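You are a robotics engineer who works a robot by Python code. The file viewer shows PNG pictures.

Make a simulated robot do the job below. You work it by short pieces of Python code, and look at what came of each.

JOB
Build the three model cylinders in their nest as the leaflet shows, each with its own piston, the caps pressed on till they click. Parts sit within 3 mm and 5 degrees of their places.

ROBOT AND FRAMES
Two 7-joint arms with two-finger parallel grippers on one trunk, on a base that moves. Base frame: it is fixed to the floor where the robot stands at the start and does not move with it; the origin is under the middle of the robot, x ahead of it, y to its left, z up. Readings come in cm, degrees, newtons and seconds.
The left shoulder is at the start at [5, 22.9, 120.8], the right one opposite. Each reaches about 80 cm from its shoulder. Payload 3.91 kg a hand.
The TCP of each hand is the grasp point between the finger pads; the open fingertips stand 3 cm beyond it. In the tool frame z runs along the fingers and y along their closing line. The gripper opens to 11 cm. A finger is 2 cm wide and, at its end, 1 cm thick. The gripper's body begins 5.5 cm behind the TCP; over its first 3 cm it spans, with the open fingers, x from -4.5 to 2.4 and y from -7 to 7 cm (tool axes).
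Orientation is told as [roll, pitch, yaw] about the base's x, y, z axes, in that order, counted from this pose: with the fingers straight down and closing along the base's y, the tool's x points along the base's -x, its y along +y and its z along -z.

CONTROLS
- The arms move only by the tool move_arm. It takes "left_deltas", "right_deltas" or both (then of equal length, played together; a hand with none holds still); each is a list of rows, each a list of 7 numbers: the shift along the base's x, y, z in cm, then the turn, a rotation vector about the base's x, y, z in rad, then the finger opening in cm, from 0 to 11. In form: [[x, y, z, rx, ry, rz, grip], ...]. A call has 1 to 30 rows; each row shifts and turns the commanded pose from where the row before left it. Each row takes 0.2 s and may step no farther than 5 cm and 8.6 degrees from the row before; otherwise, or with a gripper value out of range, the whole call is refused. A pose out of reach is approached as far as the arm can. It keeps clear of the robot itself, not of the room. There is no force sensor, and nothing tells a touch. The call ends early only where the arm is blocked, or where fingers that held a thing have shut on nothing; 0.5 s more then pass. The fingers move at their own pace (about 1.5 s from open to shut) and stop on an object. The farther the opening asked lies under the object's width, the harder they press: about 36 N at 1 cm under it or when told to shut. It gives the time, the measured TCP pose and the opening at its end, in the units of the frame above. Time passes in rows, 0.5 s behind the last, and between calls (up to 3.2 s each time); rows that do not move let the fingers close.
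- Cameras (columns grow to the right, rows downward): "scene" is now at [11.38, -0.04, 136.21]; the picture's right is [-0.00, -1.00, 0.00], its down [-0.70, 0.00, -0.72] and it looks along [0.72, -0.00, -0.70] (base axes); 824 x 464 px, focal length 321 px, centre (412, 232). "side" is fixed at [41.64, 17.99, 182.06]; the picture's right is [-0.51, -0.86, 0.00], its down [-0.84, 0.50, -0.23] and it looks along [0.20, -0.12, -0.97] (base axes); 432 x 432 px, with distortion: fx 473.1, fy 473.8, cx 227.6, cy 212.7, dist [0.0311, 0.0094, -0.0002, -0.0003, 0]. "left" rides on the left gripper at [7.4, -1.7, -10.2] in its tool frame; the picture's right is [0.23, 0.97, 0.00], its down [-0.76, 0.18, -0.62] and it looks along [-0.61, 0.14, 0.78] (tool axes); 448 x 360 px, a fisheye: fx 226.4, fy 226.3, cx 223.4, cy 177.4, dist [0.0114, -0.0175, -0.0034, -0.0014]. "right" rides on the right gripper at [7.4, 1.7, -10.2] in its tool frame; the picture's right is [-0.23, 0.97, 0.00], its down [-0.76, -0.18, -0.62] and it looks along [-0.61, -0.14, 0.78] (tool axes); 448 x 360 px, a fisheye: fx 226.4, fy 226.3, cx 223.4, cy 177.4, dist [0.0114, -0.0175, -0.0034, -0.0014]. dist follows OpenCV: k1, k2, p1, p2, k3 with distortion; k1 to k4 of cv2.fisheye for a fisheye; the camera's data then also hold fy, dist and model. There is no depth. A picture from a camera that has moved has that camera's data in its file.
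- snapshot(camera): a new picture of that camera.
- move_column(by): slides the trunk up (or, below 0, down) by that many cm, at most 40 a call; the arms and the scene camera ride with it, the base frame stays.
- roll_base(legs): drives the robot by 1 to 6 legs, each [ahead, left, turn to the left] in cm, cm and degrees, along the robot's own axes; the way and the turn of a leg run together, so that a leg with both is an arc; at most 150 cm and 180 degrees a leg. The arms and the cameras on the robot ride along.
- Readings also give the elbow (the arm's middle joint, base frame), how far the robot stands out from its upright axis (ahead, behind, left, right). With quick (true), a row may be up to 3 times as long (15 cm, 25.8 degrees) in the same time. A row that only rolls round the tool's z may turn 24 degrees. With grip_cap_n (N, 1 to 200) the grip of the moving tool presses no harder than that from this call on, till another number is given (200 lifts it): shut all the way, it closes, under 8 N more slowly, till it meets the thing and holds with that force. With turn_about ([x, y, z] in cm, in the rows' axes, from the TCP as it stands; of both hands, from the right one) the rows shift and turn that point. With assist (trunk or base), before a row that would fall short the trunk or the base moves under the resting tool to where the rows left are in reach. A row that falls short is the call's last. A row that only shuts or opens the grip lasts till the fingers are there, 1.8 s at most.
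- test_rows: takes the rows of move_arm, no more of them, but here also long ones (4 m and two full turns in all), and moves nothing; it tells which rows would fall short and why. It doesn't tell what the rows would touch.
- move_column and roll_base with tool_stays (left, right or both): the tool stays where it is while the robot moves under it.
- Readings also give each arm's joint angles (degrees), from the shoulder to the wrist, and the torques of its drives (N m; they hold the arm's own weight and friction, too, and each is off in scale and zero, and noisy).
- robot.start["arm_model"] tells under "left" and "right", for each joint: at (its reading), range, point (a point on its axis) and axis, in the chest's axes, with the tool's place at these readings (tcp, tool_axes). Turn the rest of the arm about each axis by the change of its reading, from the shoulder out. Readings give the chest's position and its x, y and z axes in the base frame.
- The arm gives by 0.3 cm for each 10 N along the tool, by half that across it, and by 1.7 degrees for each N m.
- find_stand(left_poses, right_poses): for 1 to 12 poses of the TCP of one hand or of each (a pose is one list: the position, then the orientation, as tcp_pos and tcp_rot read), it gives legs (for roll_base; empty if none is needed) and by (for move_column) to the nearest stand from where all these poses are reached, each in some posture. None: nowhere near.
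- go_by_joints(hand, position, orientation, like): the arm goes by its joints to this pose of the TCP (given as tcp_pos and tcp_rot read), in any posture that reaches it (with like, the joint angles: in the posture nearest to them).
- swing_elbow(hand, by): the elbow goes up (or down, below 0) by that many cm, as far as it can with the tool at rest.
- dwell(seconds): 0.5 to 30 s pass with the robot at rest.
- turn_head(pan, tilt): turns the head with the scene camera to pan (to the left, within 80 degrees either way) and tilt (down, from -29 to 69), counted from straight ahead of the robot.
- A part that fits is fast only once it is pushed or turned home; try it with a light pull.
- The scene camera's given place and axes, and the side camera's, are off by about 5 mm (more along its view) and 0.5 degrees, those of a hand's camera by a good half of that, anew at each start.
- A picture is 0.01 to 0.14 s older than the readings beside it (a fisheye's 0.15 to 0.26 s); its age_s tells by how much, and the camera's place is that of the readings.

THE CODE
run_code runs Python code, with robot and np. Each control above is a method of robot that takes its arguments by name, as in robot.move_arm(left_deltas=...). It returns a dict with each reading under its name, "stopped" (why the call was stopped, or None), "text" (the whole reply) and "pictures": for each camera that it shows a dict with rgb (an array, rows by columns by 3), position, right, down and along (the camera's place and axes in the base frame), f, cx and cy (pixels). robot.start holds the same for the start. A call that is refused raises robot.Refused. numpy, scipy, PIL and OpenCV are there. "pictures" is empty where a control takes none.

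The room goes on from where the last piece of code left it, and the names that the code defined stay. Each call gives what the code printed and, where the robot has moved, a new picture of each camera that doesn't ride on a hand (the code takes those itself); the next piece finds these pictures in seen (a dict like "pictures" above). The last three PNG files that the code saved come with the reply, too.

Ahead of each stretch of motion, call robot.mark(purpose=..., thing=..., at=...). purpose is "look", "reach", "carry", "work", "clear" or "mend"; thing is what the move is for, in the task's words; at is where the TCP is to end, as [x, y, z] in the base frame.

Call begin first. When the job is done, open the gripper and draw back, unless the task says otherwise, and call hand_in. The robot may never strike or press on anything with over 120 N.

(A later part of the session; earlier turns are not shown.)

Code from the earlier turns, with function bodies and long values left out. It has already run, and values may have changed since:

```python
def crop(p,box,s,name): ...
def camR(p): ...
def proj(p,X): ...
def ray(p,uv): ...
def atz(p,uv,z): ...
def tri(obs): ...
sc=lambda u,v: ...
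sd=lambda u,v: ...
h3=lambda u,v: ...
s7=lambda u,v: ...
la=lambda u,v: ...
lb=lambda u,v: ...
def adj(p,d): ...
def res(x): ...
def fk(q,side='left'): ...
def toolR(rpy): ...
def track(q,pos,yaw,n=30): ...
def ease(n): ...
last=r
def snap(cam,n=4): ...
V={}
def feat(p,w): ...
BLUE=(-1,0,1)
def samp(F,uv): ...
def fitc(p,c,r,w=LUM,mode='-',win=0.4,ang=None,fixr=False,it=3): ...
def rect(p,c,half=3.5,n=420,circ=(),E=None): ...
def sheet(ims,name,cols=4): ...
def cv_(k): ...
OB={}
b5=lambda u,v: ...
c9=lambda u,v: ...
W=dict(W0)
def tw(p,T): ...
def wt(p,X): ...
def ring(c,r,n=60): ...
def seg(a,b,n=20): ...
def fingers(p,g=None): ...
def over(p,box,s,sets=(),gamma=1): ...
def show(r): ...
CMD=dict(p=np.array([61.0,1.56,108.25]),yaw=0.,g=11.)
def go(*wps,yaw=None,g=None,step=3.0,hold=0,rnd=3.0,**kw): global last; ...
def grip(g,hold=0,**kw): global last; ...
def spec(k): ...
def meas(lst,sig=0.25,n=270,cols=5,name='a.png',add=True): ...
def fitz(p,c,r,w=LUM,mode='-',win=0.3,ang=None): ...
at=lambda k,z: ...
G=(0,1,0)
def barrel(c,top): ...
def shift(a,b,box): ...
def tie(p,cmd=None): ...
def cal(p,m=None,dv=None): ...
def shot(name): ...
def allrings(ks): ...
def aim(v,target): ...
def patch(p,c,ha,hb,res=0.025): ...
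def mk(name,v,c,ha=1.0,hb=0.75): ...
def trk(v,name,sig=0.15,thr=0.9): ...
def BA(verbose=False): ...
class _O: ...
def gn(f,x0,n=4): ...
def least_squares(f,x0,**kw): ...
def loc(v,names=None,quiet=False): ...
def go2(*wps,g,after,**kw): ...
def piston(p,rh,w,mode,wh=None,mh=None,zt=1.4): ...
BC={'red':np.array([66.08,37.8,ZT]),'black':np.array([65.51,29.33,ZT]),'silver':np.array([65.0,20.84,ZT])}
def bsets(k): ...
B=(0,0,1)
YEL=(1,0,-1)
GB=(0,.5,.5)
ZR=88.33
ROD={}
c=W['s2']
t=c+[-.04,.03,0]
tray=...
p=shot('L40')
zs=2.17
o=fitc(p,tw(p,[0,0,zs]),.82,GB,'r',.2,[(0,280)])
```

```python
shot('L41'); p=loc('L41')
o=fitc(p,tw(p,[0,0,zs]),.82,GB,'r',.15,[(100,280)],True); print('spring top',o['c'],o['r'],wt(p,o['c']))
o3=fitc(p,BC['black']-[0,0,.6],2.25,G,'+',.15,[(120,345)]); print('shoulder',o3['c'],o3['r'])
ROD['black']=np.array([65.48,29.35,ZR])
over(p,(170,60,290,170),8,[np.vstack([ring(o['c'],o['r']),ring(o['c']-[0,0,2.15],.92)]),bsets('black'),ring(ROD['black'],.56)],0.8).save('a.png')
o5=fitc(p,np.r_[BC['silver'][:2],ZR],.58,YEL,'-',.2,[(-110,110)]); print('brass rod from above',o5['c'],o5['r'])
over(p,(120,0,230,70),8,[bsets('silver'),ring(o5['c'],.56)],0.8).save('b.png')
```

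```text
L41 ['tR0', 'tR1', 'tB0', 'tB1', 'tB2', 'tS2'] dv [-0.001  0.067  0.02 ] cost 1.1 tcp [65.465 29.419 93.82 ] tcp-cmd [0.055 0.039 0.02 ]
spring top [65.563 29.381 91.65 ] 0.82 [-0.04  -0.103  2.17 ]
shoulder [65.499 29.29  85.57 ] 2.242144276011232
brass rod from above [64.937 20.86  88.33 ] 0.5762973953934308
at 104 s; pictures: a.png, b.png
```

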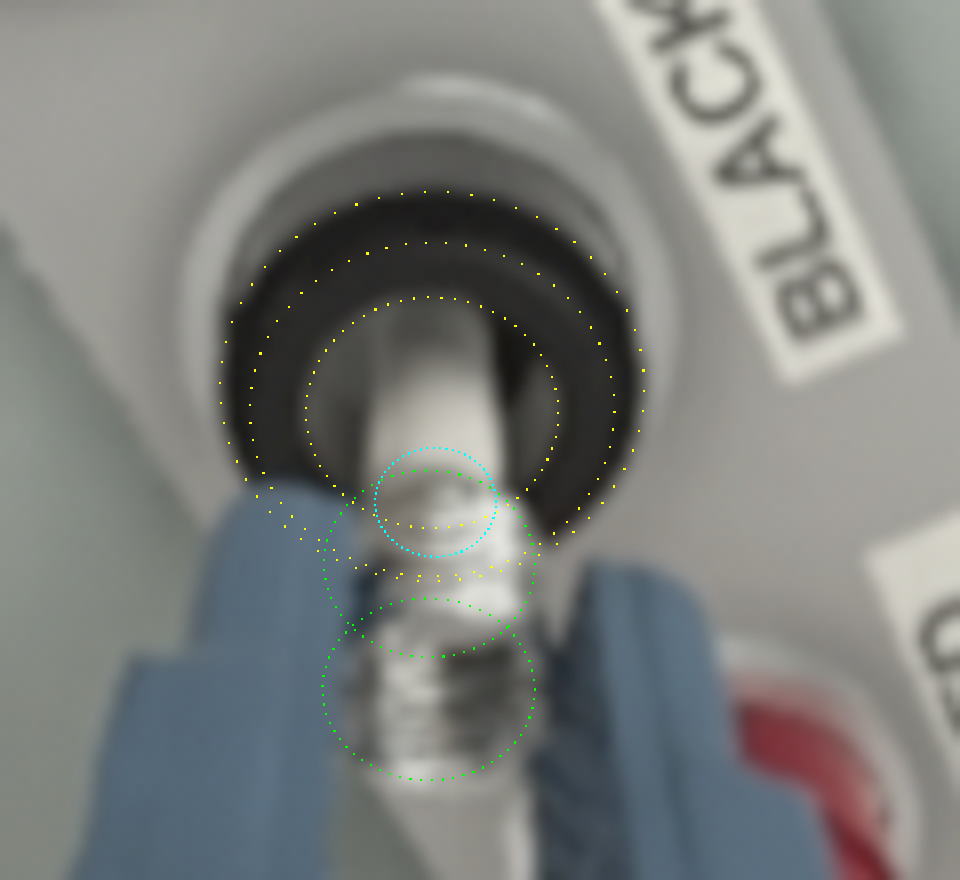

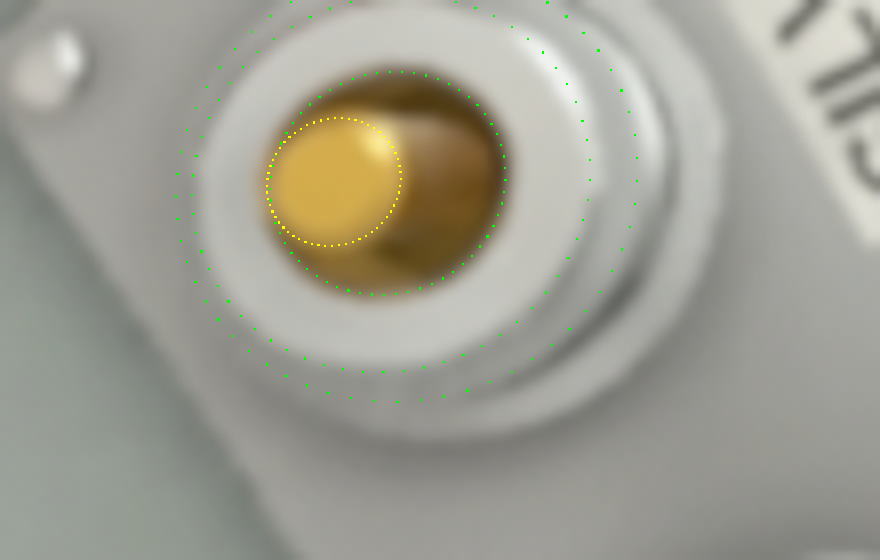

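```python
go(CMD['p']+[-.025,-.11,-.5],CMD['p']+[-.025,-.11,-2.2],step=0.45,hold=1)
shot('L42'); p=loc('L42')
over(p,(170,60,290,170),7,[ring(tw(p,[-.03,0,zs]),.82),bsets('black'),ring(ROD['black'],.56)],0.8).save('a.png')
```

```text
t 105.1 stop None tcp [65.43, 29.34, 91.57] [0.2, 0.0, 44.9] grip 1.72 | cmd [65.385 29.27  91.6  ] 
   q [63.4, 76.9, -76.9, 93.6, -96.9, 77.7, -118.3] tq [8.32, 6.19, 5.06, 0.67, 0.09, 0.3, -0.14] elb [36.79, 35.78, 117.08] chest z 120.77
L42 ['tR0', 'tR1', 'tB0', 'tB1', 'tB2', 'tS2'] dv [ 0.011 -0.004 -0.013] cost 0.6 tcp [65.411 29.312 91.554] tcp-cmd [ 0.026  0.042 -0.046]
at 105 s; pictures: scene, side, a.png
```

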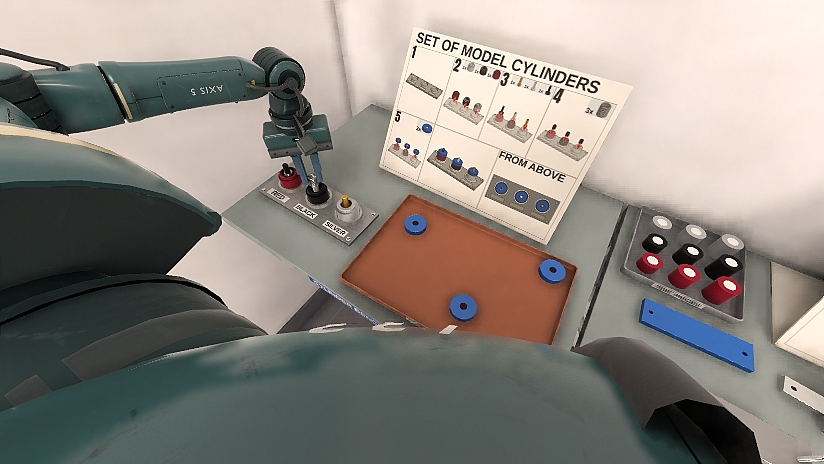

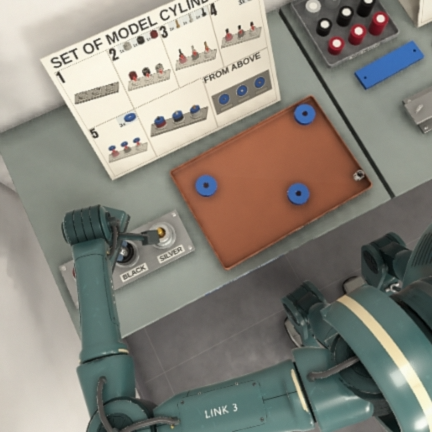

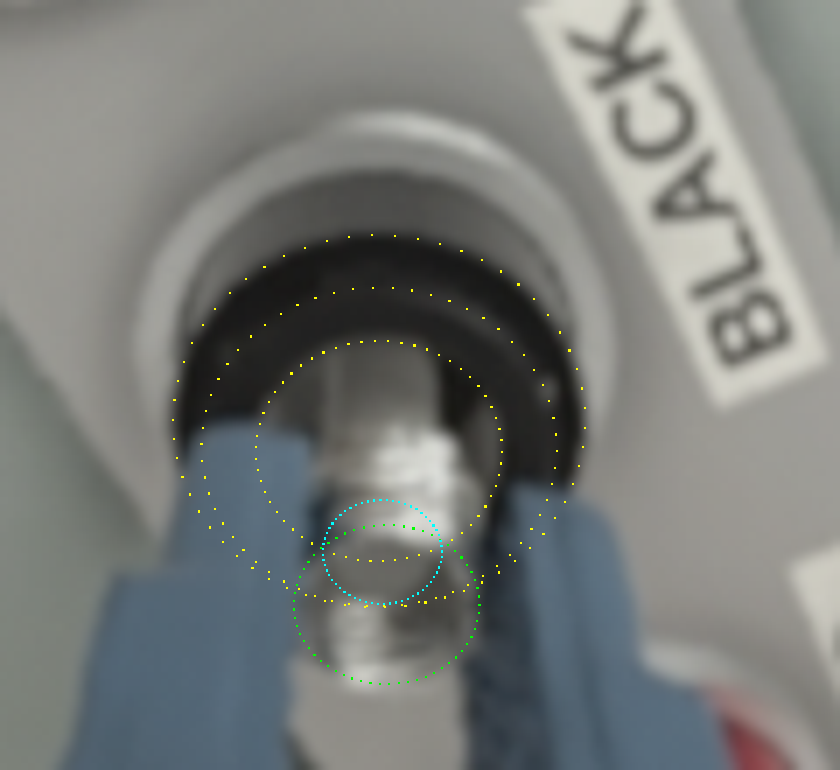

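```python
go(CMD['p']+[.01,0,-2.18],step=0.7)
robot.mark(purpose='clear',thing='second spring',at=list(CMD['p']+[0,0,5]))
grip(3.2)
shot('L43'); p=loc('L43')
over(p,(160,70,300,190),6,[ring(np.r_[ROD['black'][:2],86.1],.81),bsets('black'),ring(ROD['black'],.56)],0.8).save('a.png')
c=fitc(cv_('L28'),W['s3'],.81,GB,'r',.25)['c']; print(c,W['s3'])
t=c+[-.08,-.03,0]
tr=robot.test_rows(left_deltas=[[0,0,5.5,0,0,0,3.2],list(np.r_[t[:2],93.5]-CMD['p']-[0,0,5.5])+[0,0,0,3.2],[0,0,-7,0,0,0,3.2],[0,0,8,0,0,0,3.2]])['text']; print(tr)
assert 'every row' in tr
robot.mark(purpose='reach',thing='third spring',at=[c[0],c[1],86.55])
go(CMD['p']+[0,0,5.5],[t[0],t[1],93.5],[t[0],t[1],88.6],step=3.0,hold=1)
```

```text
t 106.3 stop None tcp [65.41, 29.38, 89.48] [0.2, 0.0, 44.9] grip 1.72 | cmd [65.395 29.27  89.42 ] 
   q [61.4, 75.8, -77.7, 92.0, -97.7, 74.9, -118.6] tq [7.76, 5.7, 4.8, 0.71, -0.03, 0.16, -0.11] elb [37.24, 35.72, 116.61] chest z 120.77
t 106.9 stop None tcp [65.41, 29.38, 89.49] [0.2, 0.0, 44.9] grip 3.22 | cmd [65.395 29.27  89.42 ] 
   q [61.4, 75.8, -77.7, 92.0, -97.7, 74.9, -118.6] tq [7.67, 6.04, 4.71, 0.35, 0.04, 0.22, -0.14] elb [37.24, 35.72, 116.61] chest z 120.77
L43 ['tR0', 'tR1', 'tB0', 'tB1', 'tB2', 'tS2'] dv [ 0.053 -0.01  -0.07 ] cost 1.3 tcp [65.464 29.357 89.446] tcp-cmd [0.069 0.087 0.026]
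[ 54.762 -22.226  84.372] [ 54.789 -22.253  84.372]
every row is in reach
t 111.5 stop None tcp [54.68, -22.17, 88.55] [0.0, 0.1, 44.9] grip 3.22 | cmd [ 54.682 -22.256  88.6  ] 
   q [64.0, 7.0, -90.9, 104.3, -116.0, 92.5, -38.0] tq [10.35, -1.49, 4.46, 2.72, -0.04, 0.1, -0.13] elb [56.69, 7.53, 106.86] chest z 120.74
at 112 s; pictures: scene, side, a.png
```

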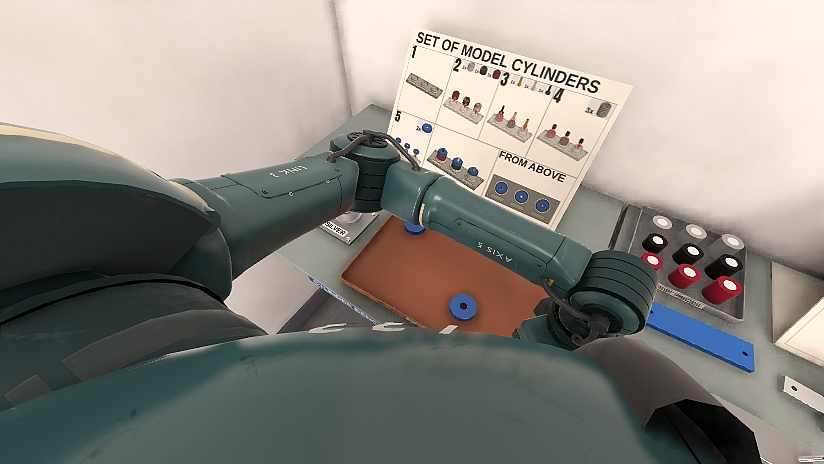

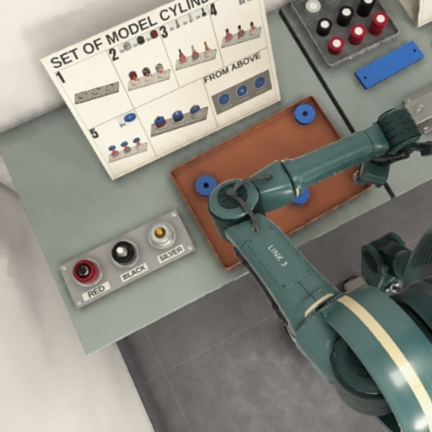

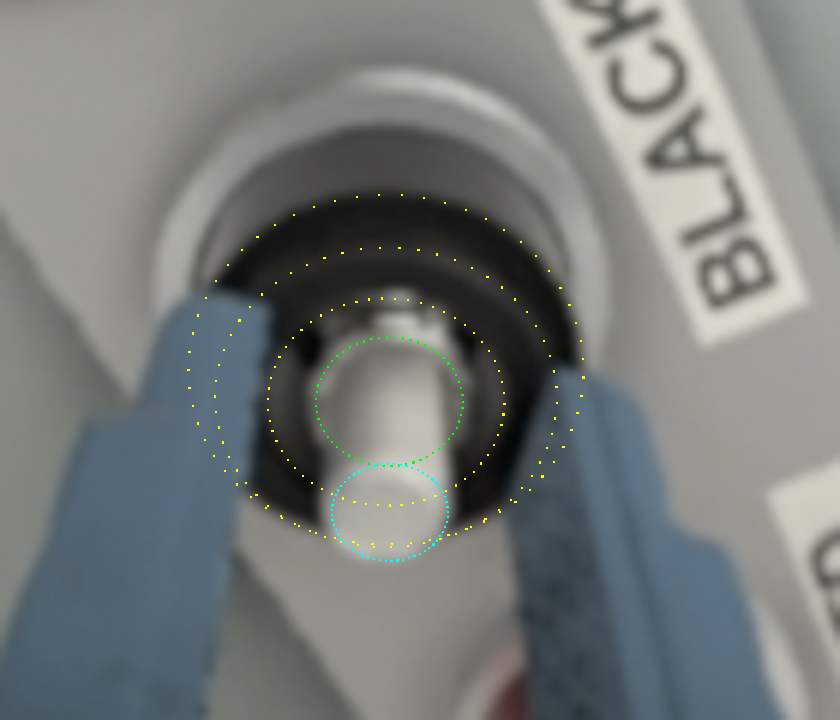

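```python
p=shot('L44')
o=fitc(p,W['s3'],.81,GB,'r',.25); print('spring top',o['c'],o['r'],wt(p,o['c']))
over(p,(0,0,448,260),3,[np.vstack([ring(o['c'],o['r']),ring(np.r_[o['c'][:2],82.25],.92)]),fingers(p),tray,ring(W['capC'],2.25),ring(W['capB'],2.25)]).save('a.png')
print(p['tcp']-CMD['p'],W['s3'])
```

```text
spring top [ 54.713 -22.351  84.372] 0.8028847059042185 [ 0.109 -0.153  4.223]
[ 0.001  0.089 -0.004] [ 54.789 -22.253  84.372]
at 112 s; pictures: a.png
```

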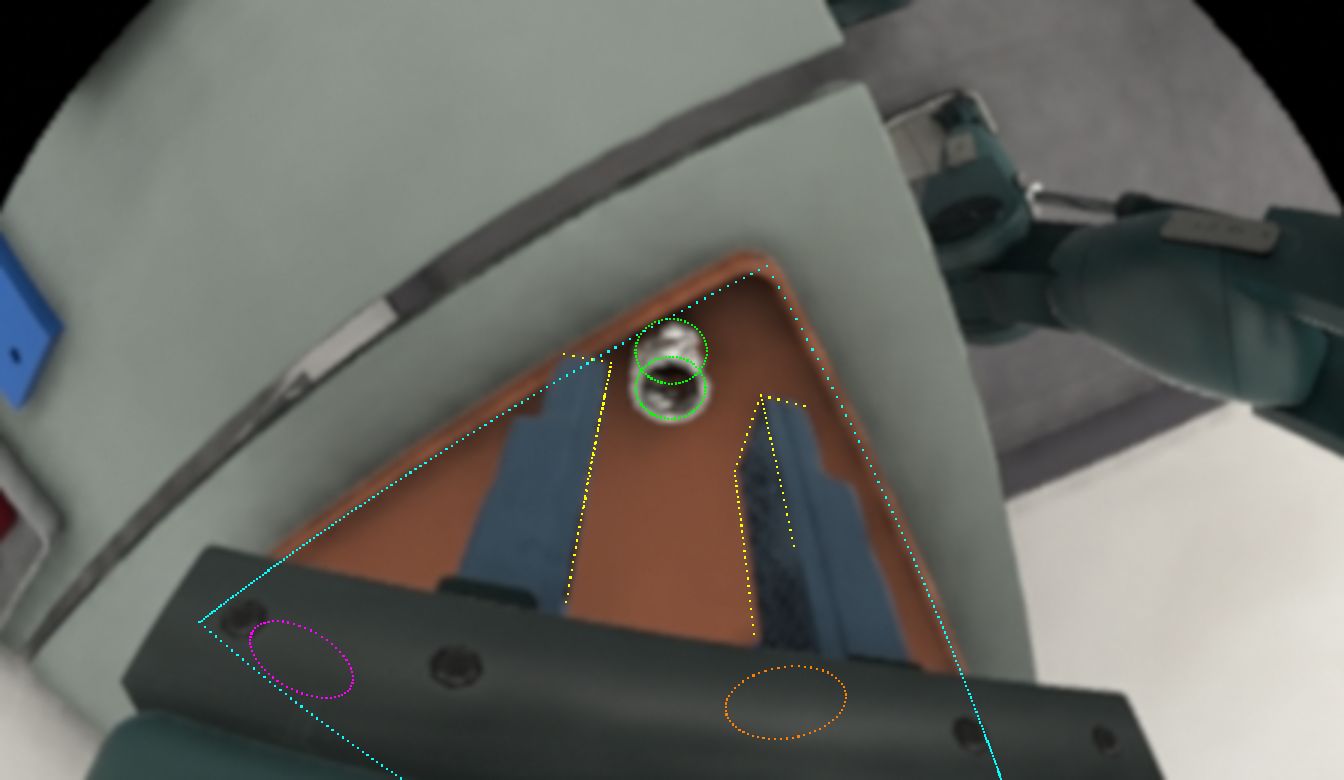

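```python
OB[('L44','s3')]=(o['uv'],0.25)
go(CMD['p']+[.03,-.18,-2.06],step=0.8)
grip(0)
p=shot('L45'); zs=2.17
o=fitc(p,tw(p,[0,0,zs]),.82,GB,'r',.2,[(0,280)]); print('spring top',o['c'],o['r'],wt(p,o['c']))
over(p,(170,80,290,180),6,[ring(o['c'],o['r']),fingers(p)]).save('a.png')
assert 1.5<last['left_grip_width']<2.05
robot.mark(purpose='carry',thing='third spring',at=[64.96,20.85,89.4])
go(CMD['p']+[0,0,9],[64.89,20.82,95.7],[64.89,20.82,93.8],step=2.9,hold=1)
```

```text
t 112.4 stop None tcp [54.69, -22.31, 86.46] [0.1, 0.1, 45.1] grip 3.22 | cmd [ 54.712 -22.436  86.54 ] 
   q [62.5, 6.8, -92.7, 102.3, -118.0, 90.1, -38.9] tq [10.09, -2.26, 4.47, 2.7, -0.06, 0.14, -0.15] elb [56.39, 7.87, 106.28] chest z 120.74
t 113.6 stop None tcp [54.69, -22.31, 86.46] [0.0, 0.1, 45.1] grip 1.78 | cmd [ 54.712 -22.436  86.54 ] 
   q [62.5, 6.8, -92.7, 102.3, -118.0, 90.1, -38.9] tq [10.05, -2.07, 4.44, 2.76, 0.02, 0.2, -0.12] elb [56.39, 7.87, 106.28] chest z 120.74
spring top [ 54.777 -22.338  84.311] 0.8209277928436158 [-0.033 -0.062  2.17 ]
t 117.9 stop None tcp [65.03, 20.83, 93.91] [-0.1, -0.1, 45.0] grip 1.77 | cmd [64.89 20.82 93.8 ] 
   q [64.7, 73.1, -74.9, 105.9, -99.4, 83.1, -102.7] tq [8.25, 5.13, 4.85, 0.3, 0.02, 0.1, -0.13] elb [38.65, 34.83, 116.92] chest z 120.85
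at 118 s; pictures: scene, side, a.png
```

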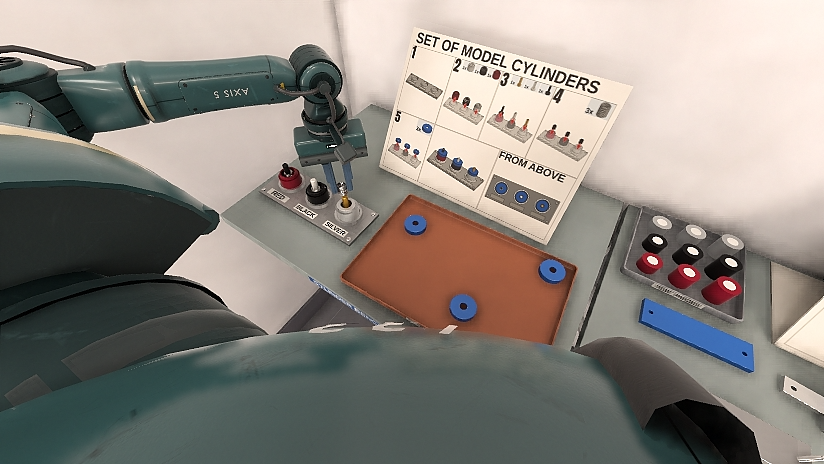

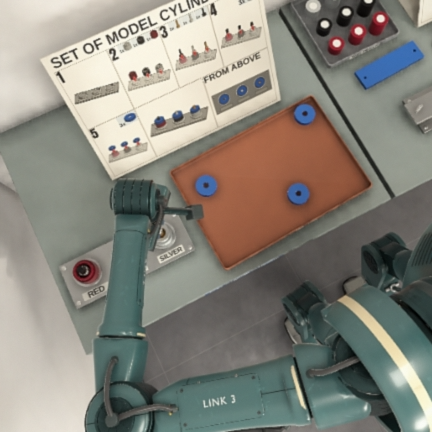

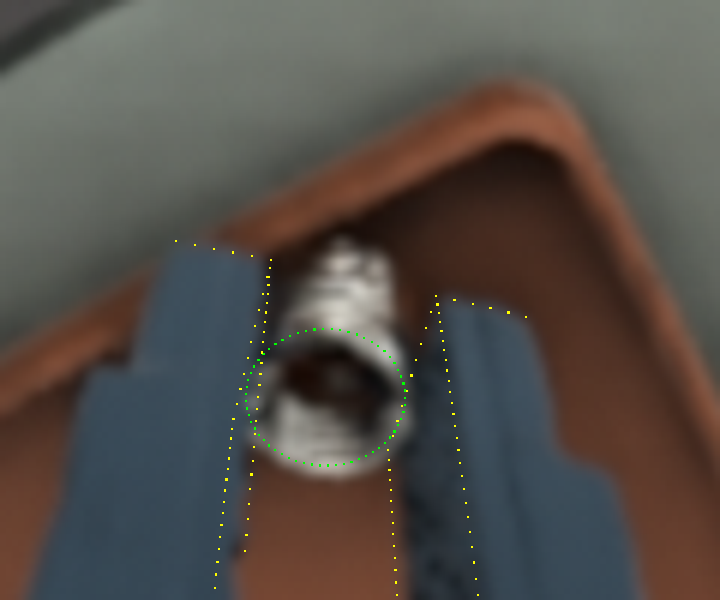

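```python
shot('L46'); p=loc('L46')
o=fitc(p,tw(p,[0,0,zs]),.82,GB,'r',.15,[(100,280)],True); print('spring top',o['c'],o['r'],wt(p,o['c']))
o3=fitc(p,BC['silver'],1.11,B,'+',.15,[(140,330)]); print('bore',o3['c'],o3['r'])
q=cv_('L32'); o5=fitc(q,np.r_[BC['silver'][:2],ZR],.57,YEL,'-',.2,[(-30,140)]); print('rod L32',o5['c'],o5['r'])
ROD['silver']=np.array([64.95,20.84,ZR])
over(p,(170,60,290,170),8,[np.vstack([ring(tw(p,[0,0,zs]),.82),ring(tw(p,[0,0,zs+2.15]),.92)]),bsets('silver'),ring(ROD['silver'],.56)],0.8).save('a.png')
```

```text
L46 ['tB0', 'tB1', 'tB2', 'tS2', 'tS0', 'tS1'] dv [-0.106  0.001 -0.11 ] cost 3.6 tcp [64.894 20.825 93.802] tcp-cmd [0.004 0.005 0.002]
spring top [64.952 20.75  91.632] 0.82 [ 0.014 -0.092  2.17 ]
bore [65.004 20.834 86.17 ] 1.1397842876755722
rod L32 [65.005 20.812 88.33 ] 0.5303760374728607
at 118 s; pictures: a.png
```

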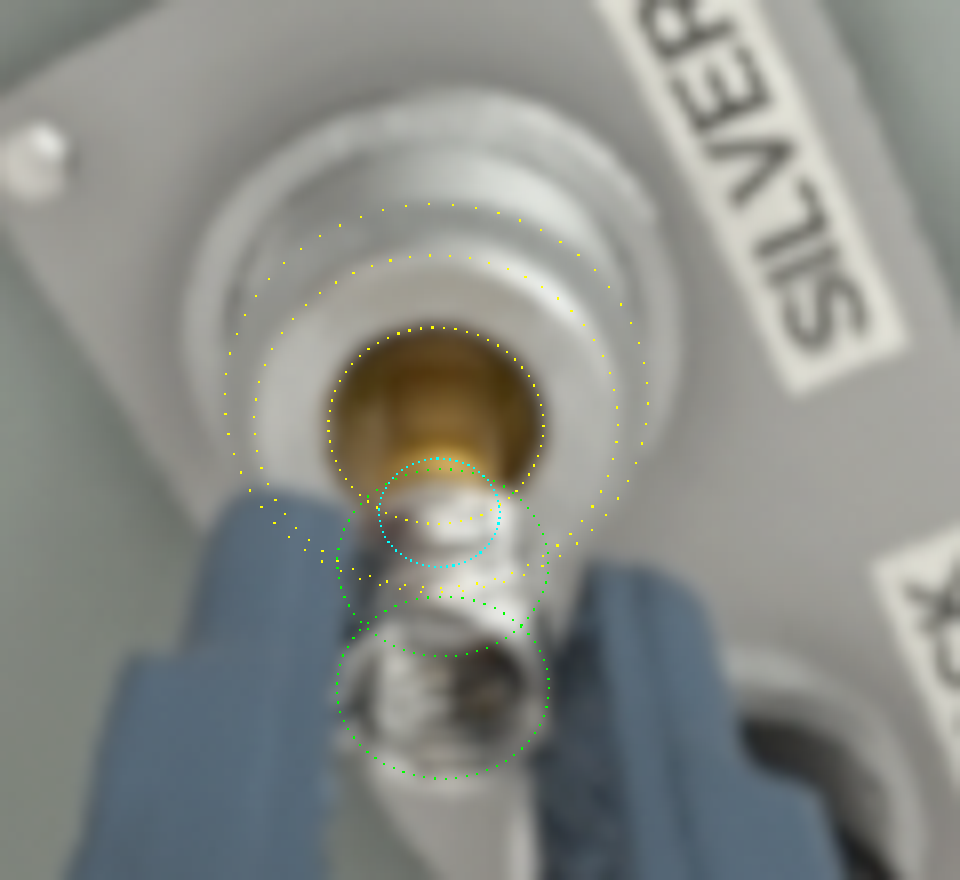

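```python
ROD['silver']=np.array([64.98,20.83,ZR])
go(CMD['p']+[.045,.015,-.5],CMD['p']+[.045,.015,-2.2],step=0.45,hold=1)
shot('L47'); p=loc('L47')
over(p,(170,60,290,170),7,[ring(tw(p,[-.03,0,zs]),.82),bsets('silver'),ring(ROD['silver'],.56)],0.8).save('a.png')
```

```text
t 119.2 stop None tcp [65.0, 20.89, 91.59] [0.0, 0.0, 45.0] grip 1.77 | cmd [64.935 20.835 91.6  ] 
   q [62.5, 72.1, -76.0, 104.3, -101.0, 80.3, -102.9] tq [8.18, 4.51, 4.79, 0.71, -0.04, 0.18, -0.07] elb [38.67, 35.13, 116.27] chest z 120.85
L47 ['tB0', 'tB1', 'tB2', 'tS2', 'tS0', 'tS1'] dv [-0.001  0.058  0.127] cost 2.7 tcp [65.007 20.936 91.728] tcp-cmd [0.072 0.101 0.128]
at 119 s; pictures: scene, side, a.png
```

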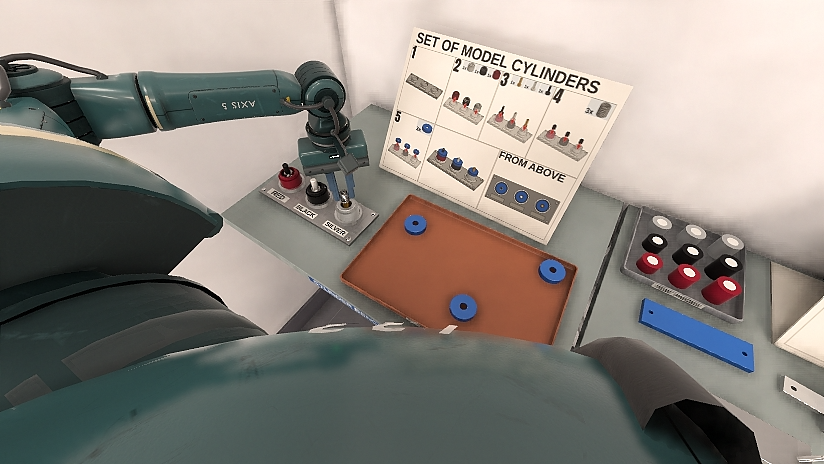

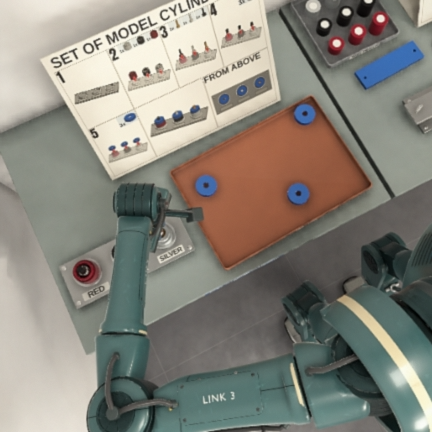

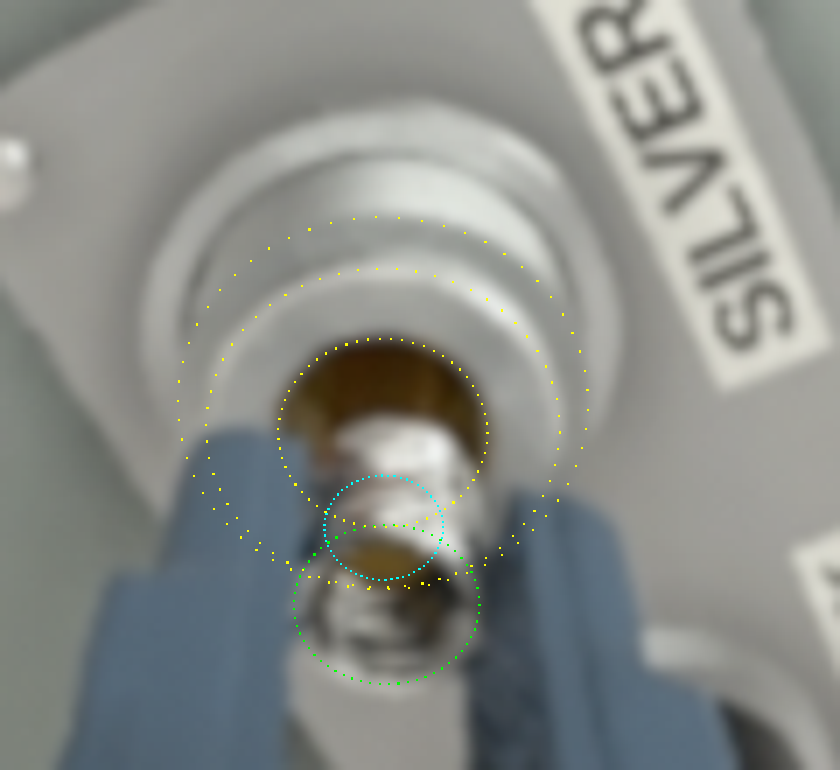

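```python
go(CMD['p']+[-.02,-.05,-2.22],step=0.6)
robot.mark(purpose='clear',thing='third spring',at=list(CMD['p']+[0,0,4]))
grip(3.2)
shot('L48'); p=loc('L48')
over(p,(160,70,300,190),6,[ring(np.r_[ROD['silver'][:2],86.1],.81),bsets('silver'),ring(ROD['silver'],.56)],0.8).save('a.png')
c=W['capA']; t=c+[-.03,-.05,0]; print(c)
robot.mark(purpose='reach',thing='first cap',at=[c[0],c[1],85.5])
go(CMD['p']+[0,0,4.5],[t[0],t[1],93],[t[0],t[1],88.0],g=6.0,step=2.2,hold=1)
```

```text
t 120.2 stop None tcp [64.89, 20.87, 89.45] [0.0, 0.1, 45.1] grip 1.77 | cmd [64.915 20.785 89.38 ] 
   q [60.4, 71.2, -76.9, 103.0, -102.6, 77.5, -102.9] tq [7.14, 4.44, 3.92, 1.11, -0.13, 0.04, -0.05] elb [38.86, 34.54, 115.59] chest z 120.86
t 121.0 stop None tcp [65.04, 20.84, 89.47] [0.0, 0.0, 45.1] grip 3.23 | cmd [64.915 20.785 89.38 ] 
   q [60.4, 71.1, -76.9, 103.0, -102.7, 77.4, -102.8] tq [7.31, 5.51, 3.45, 0.7, -0.05, 0.36, -0.11] elb [38.86, 34.54, 115.59] chest z 120.85
L48 ['tB0', 'tB1', 'tB2', 'tS2', 'tS0', 'tS1'] dv [ 0.03  -0.114 -0.026] cost 2.5 tcp [65.046 20.738 89.448] tcp-cmd [ 0.131 -0.047  0.068]
[69.802  7.285 83.405]
t 123.6 stop None tcp [69.89, 7.27, 88.14] [0.0, 0.1, 45.1] grip 5.97 | cmd [69.772  7.235 88.   ] 
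   q [63.7, 48.7, -79.5, 97.1, -108.3, 82.6, -87.1] tq [10.55, 3.17, 4.64, 1.44, -0.09, 0.12, -0.17] elb [48.55, 27.94, 111.52] chest z 120.88
at 124 s; pictures: scene, side, a.png
```

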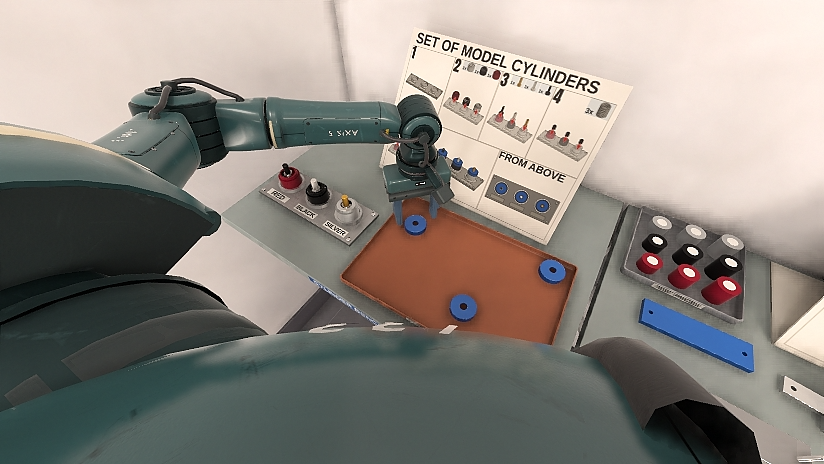

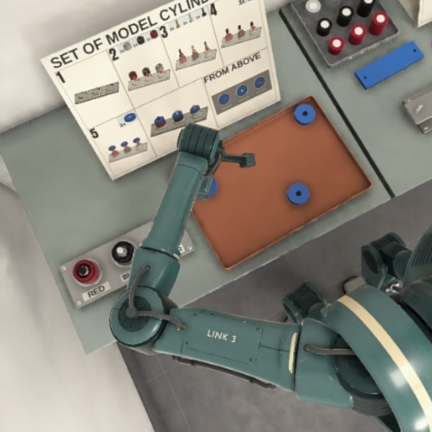

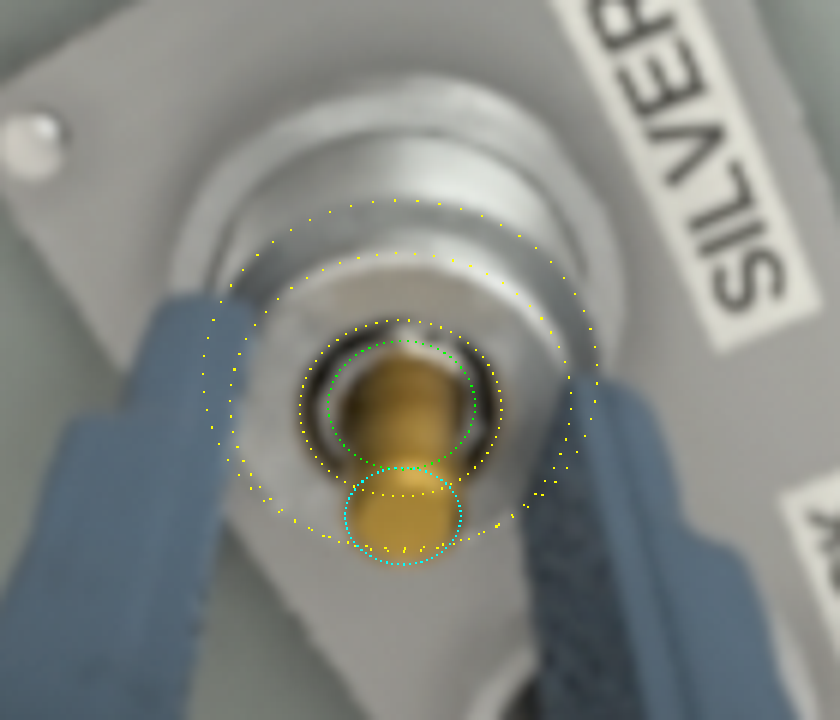

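```python
p=shot('L49')
o=fitc(p,W['capA'],.6,GB,'+',.25); print('hole',o['c'],o['r'],wt(p,o['c']))
o2=fitc(p,W['capA'],2.25,BLUE,'-',.25,[(-40,140)]); print('top rim',o2['c'],o2['r'],wt(p,o2['c']))
print('foot',fitz(p,np.r_[o['c'][:2],82.25],2.25,BLUE,'-',.3,[(160,310)]))
over(p,(130,50,330,200),6,[np.vstack([ring(o['c'],o['r']),ring(o2['c'],o2['r']),ring(np.r_[o['c'][:2],82.25],2.25)]),fingers(p)]).save('a.png')
print(p['tcp']-CMD['p'])
def fixed(name,cam):
    V[name]=snap(cam); ref={'scene':'S1','side':'side0'}[cam]; q=dict(cv_(ref)); q['rgb']=V[name]['rgb']; return q
sp=np.vstack([ring(np.r_[ROD[k][:2],86.07],.81,16) for k in ROD])
over(fixed('S2','scene'),(265,155,385,235),10,[sp]).save('b.png')
over(fixed('D2','side'),(55,205,195,310),8,[]).save('c.png')
```

```text
hole [69.798  7.29  83.405] 0.6093960571058055 [0.053 0.066 4.725]
top rim [69.78   7.257 83.405] 2.2736651335429943 [0.089 0.056 4.725]
foot (np.float64(82.05), np.float64(2.218), array([-0.037,  0.022]), 0.012)
[0.108 0.052 0.13 ]
at 124 s; pictures: a.png, b.png, c.png
```

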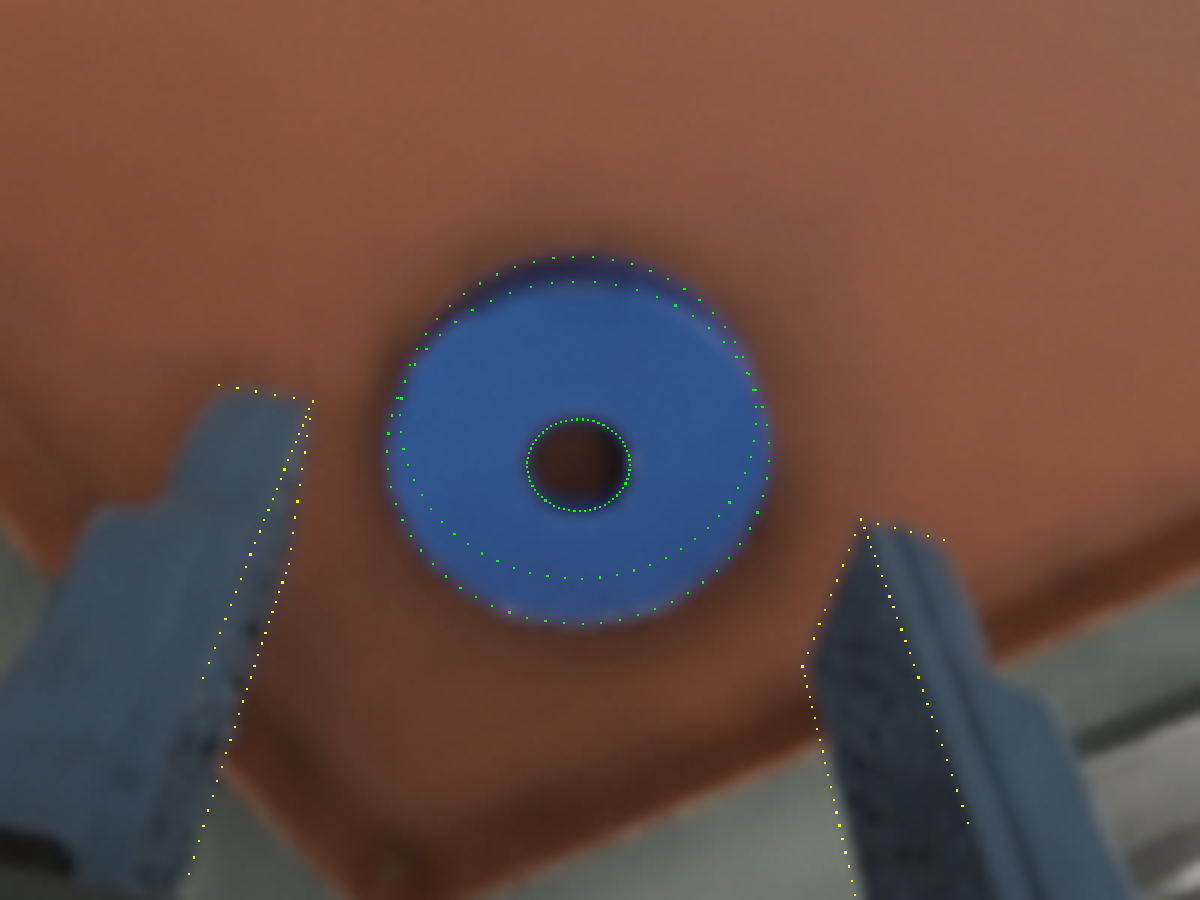

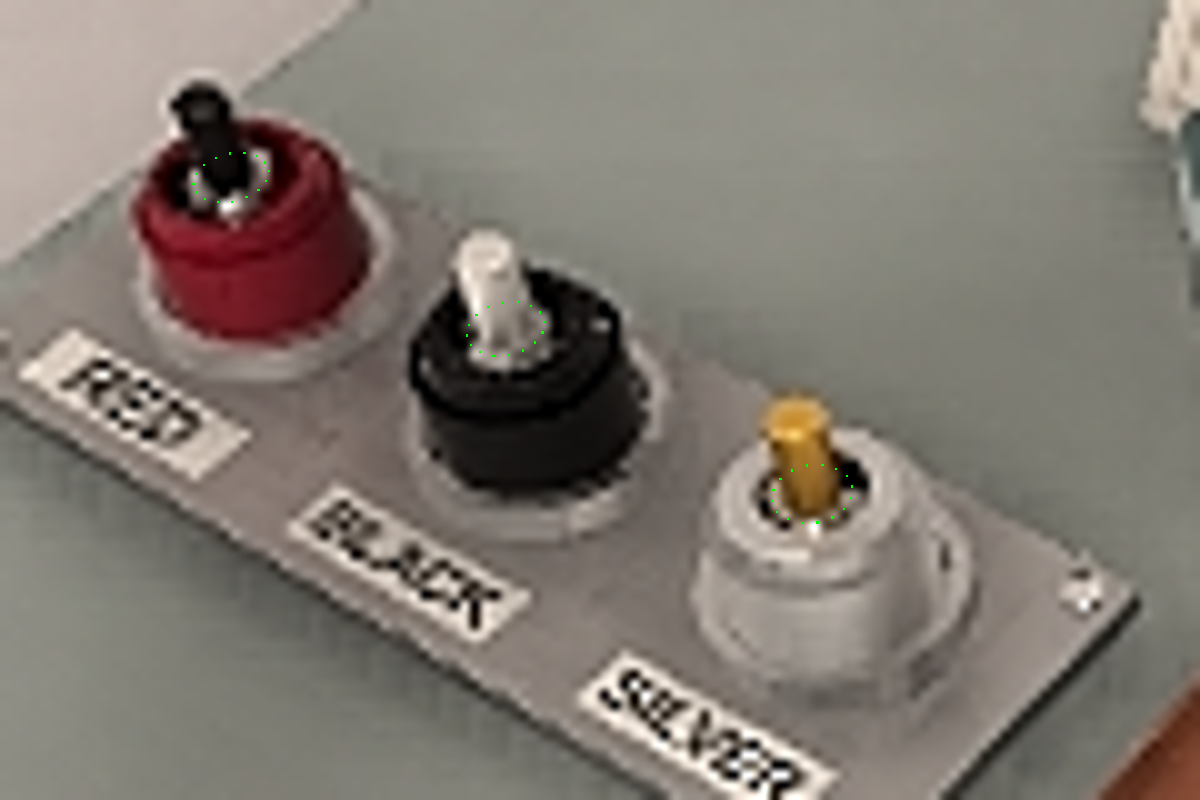

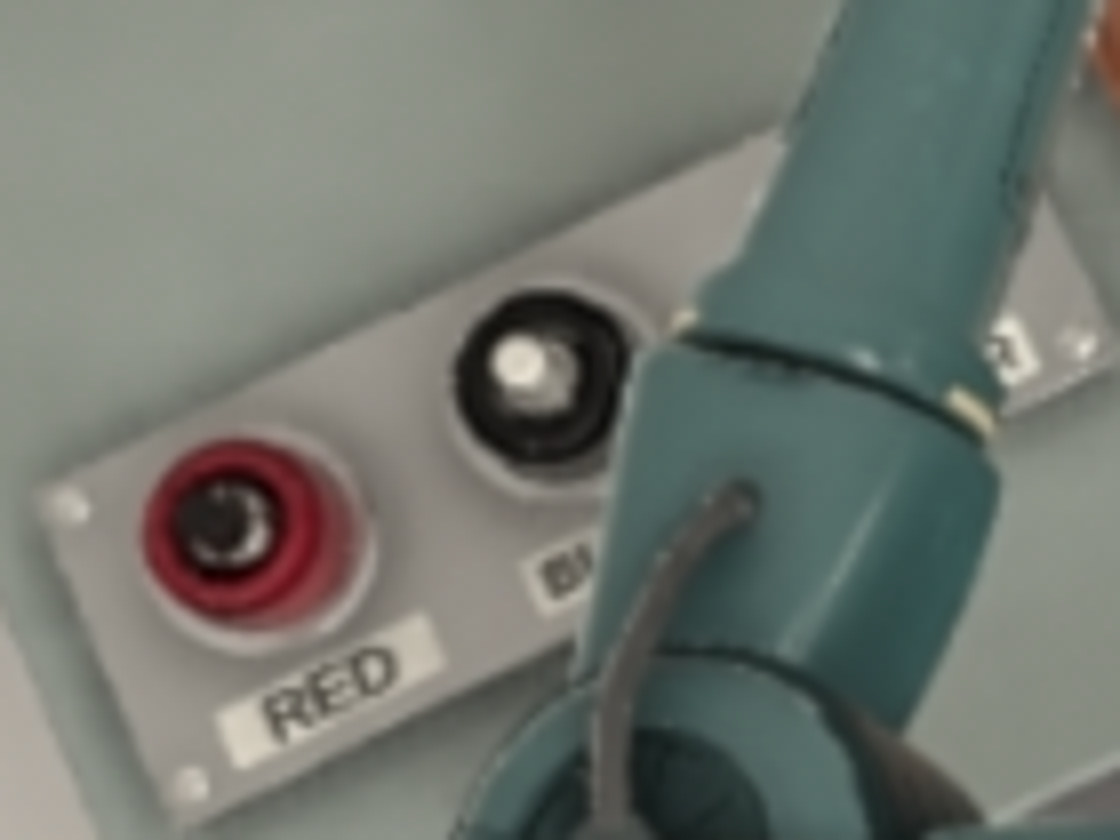

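```python
OB[('L49','capA')]=(o['uv'],0.2)
go(CMD['p']+[-.11,-.04,-2.48],step=0.8)
grip(3.0,grip_cap_n=200)
p=shot('L50')
def capfit(p,zc=2.12,quiet=False):
    h=fitc(p,tw(p,[0,0,zc]),.62,BLUE,'+',.2)
    r=fitc(p,tw(p,[0,0,zc]),2.25,BLUE,'-',.25,[(0,105)],True)
    f=fitc(p,tw(p,[0,0,zc+1.16]),2.25,BLUE,'-',.25,[(175,285)],True)
    if not quiet: print('hole',h['c'],wt(p,h['c']),round(h['r'],3),'| far rim',wt(p,r['c']),'| foot',wt(p,f['c']))
    return h,r,f
h,r_,f=capfit(p)
o=fitc(p,tw(p,[0,0,2.12]),.62,GB,'+',.2); print('hole by brightness',wt(p,o['c']),o['r'])
over(p,(160,80,300,200),7,[np.vstack([ring(x['c'],x['r']) for x in(h,r_,f)]),fingers(p)]).save('a.png')
assert 4.2<last['left_grip_width']<4.7
robot.mark(purpose='carry',thing='first cap',at=[66.06,37.77,88.85])
go(CMD['p']+[0,0,9],[66.02,37.8,94.7],[66.02,37.8,92.8],step=2.6,hold=1)
```

```text
t 124.8 stop None tcp [69.69, 7.19, 85.5] [0.0, 0.1, 45.1] grip 5.97 | cmd [69.662  7.195 85.52 ] 
   q [61.3, 47.9, -80.6, 95.2, -110.2, 79.7, -87.5] tq [11.06, 2.7, 4.42, 1.31, -0.06, 0.09, -0.17] elb [48.43, 27.91, 110.55] chest z 120.88
t 125.6 stop None tcp [69.71, 7.18, 85.48] [0.0, 0.1, 45.1] grip 4.53 | cmd [69.662  7.195 85.52 ] 
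   q [61.3, 47.9, -80.6, 95.2, -110.2, 79.7, -87.5] tq [11.03, 2.71, 4.47, 1.87, -0.01, 0.23, -0.13] elb [48.43, 27.91, 110.55] chest z 120.88
hole [69.792  7.258 83.383] [-0.122 -0.013  2.12 ] 0.586 | far rim [-0.167 -0.003  2.12 ] | foot [-0.105  0.007  3.28 ]
hole by brightness [-0.164  0.007  2.12 ] 0.621538859660106
t 129.2 stop None tcp [66.29, 37.82, 92.73] [0.0, 0.0, 45.1] grip 4.53 | cmd [66.02 37.8  92.8 ] 
   q [61.7, 77.3, -71.7, 78.0, -93.9, 79.4, -135.0] tq [7.68, 6.71, 4.66, 0.58, -0.11, 0.16, -0.03] elb [36.63, 35.78, 117.13] chest z 120.88
at 129 s; pictures: scene, side, a.png
```

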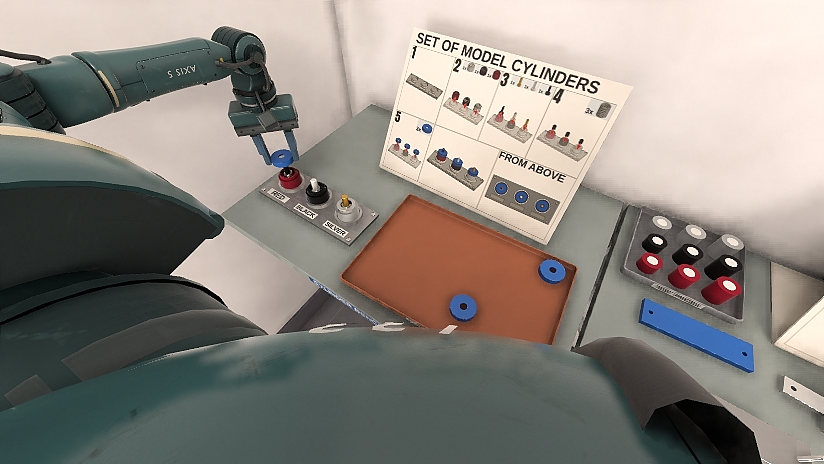

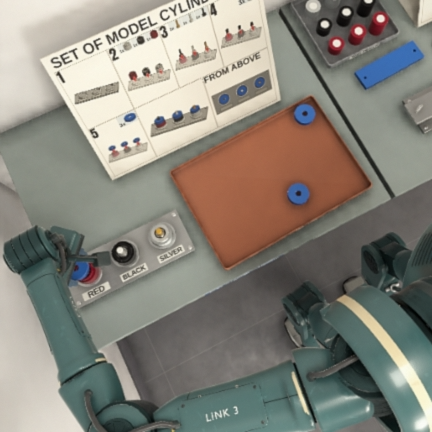

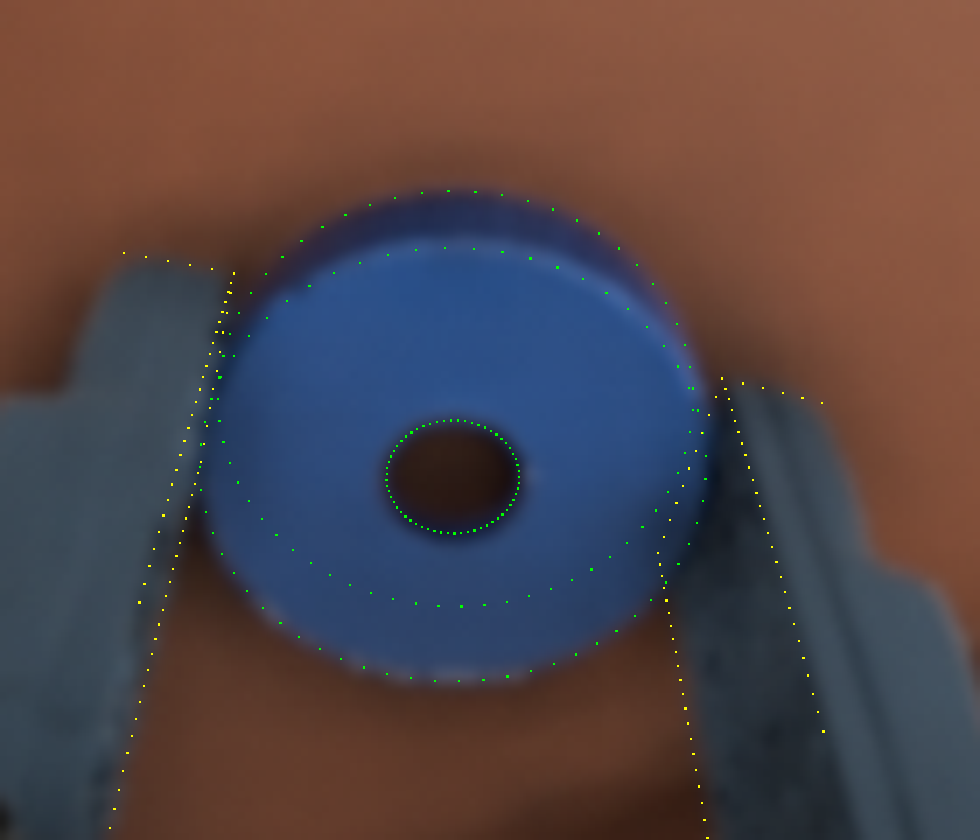

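```python
shot('L51'); p=loc('L51')
h,r_,f=capfit(p)
o3=fitc(p,BC['red']-[0,0,.6],2.25,G,'+',.15,[(175,295)],True); print('shoulder',o3['c'],o3['r'])
over(p,(150,50,310,200),7,[np.vstack([ring(x['c'],x['r']) for x in(h,r_,f)]),bsets('red'),ring(ROD['red'],.56)],0.8).save('a.png')
```

```text
L51 ['tR0', 'tR1', 'tB2'] dv [-0.171 -0.003  0.092] cost 4.8 tcp [66.065 37.84  92.851] tcp-cmd [0.045 0.04  0.051]
hole [66.136 37.899 90.731] [-0.092 -0.008  2.12 ] 0.608 | far rim [-0.119 -0.026  2.12 ] | foot [-0.065 -0.005  3.28 ]
shoulder [66.09  37.755 85.57 ] 2.25
at 129 s; pictures: a.png
```

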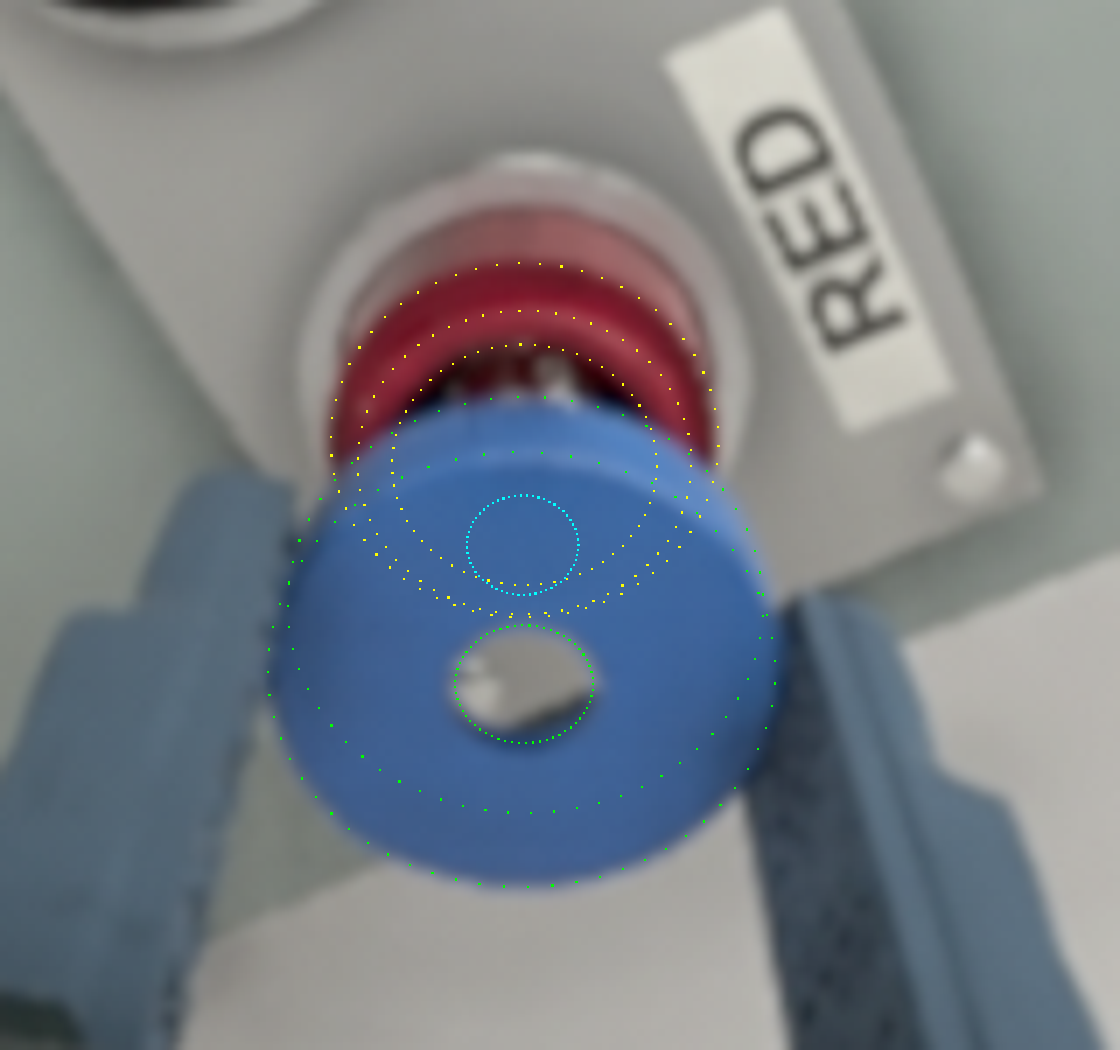

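```python
go(CMD['p']+[-.07,-.12,-.6],CMD['p']+[-.07,-.12,-1.85],step=0.5,hold=1)
shot('L52'); p=loc('L52')
h,r_,f=capfit(p)
over(p,(170,70,290,190),8,[np.vstack([ring(x['c'],x['r']) for x in(h,r_,f)]),bsets('red'),ring([66.05,37.76,ZR],.56)],0.7).save('a.png')
```

```text
t 130.4 stop None tcp [65.96, 37.77, 90.93] [-0.1, 0.0, 45.0] grip 4.53 | cmd [65.95 37.68 90.95] 
   q [59.7, 76.5, -72.4, 77.2, -94.0, 76.8, -135.0] tq [7.68, 6.83, 4.7, 0.41, -0.05, 0.19, -0.06] elb [36.76, 35.74, 116.76] chest z 120.88
L52 ['tR0', 'tR1', 'tB2'] dv [ 0.039 -0.025  0.023] cost 0.4 tcp [66.002 37.74  90.947] tcp-cmd [ 0.052  0.06  -0.003]
hole [66.094 37.842 88.827] [-0.137  0.011  2.12 ] 0.588 | far rim [-0.125 -0.041  2.12 ] | foot [-0.07  -0.005  3.28 ]
at 130 s; pictures: scene, side, a.png
```

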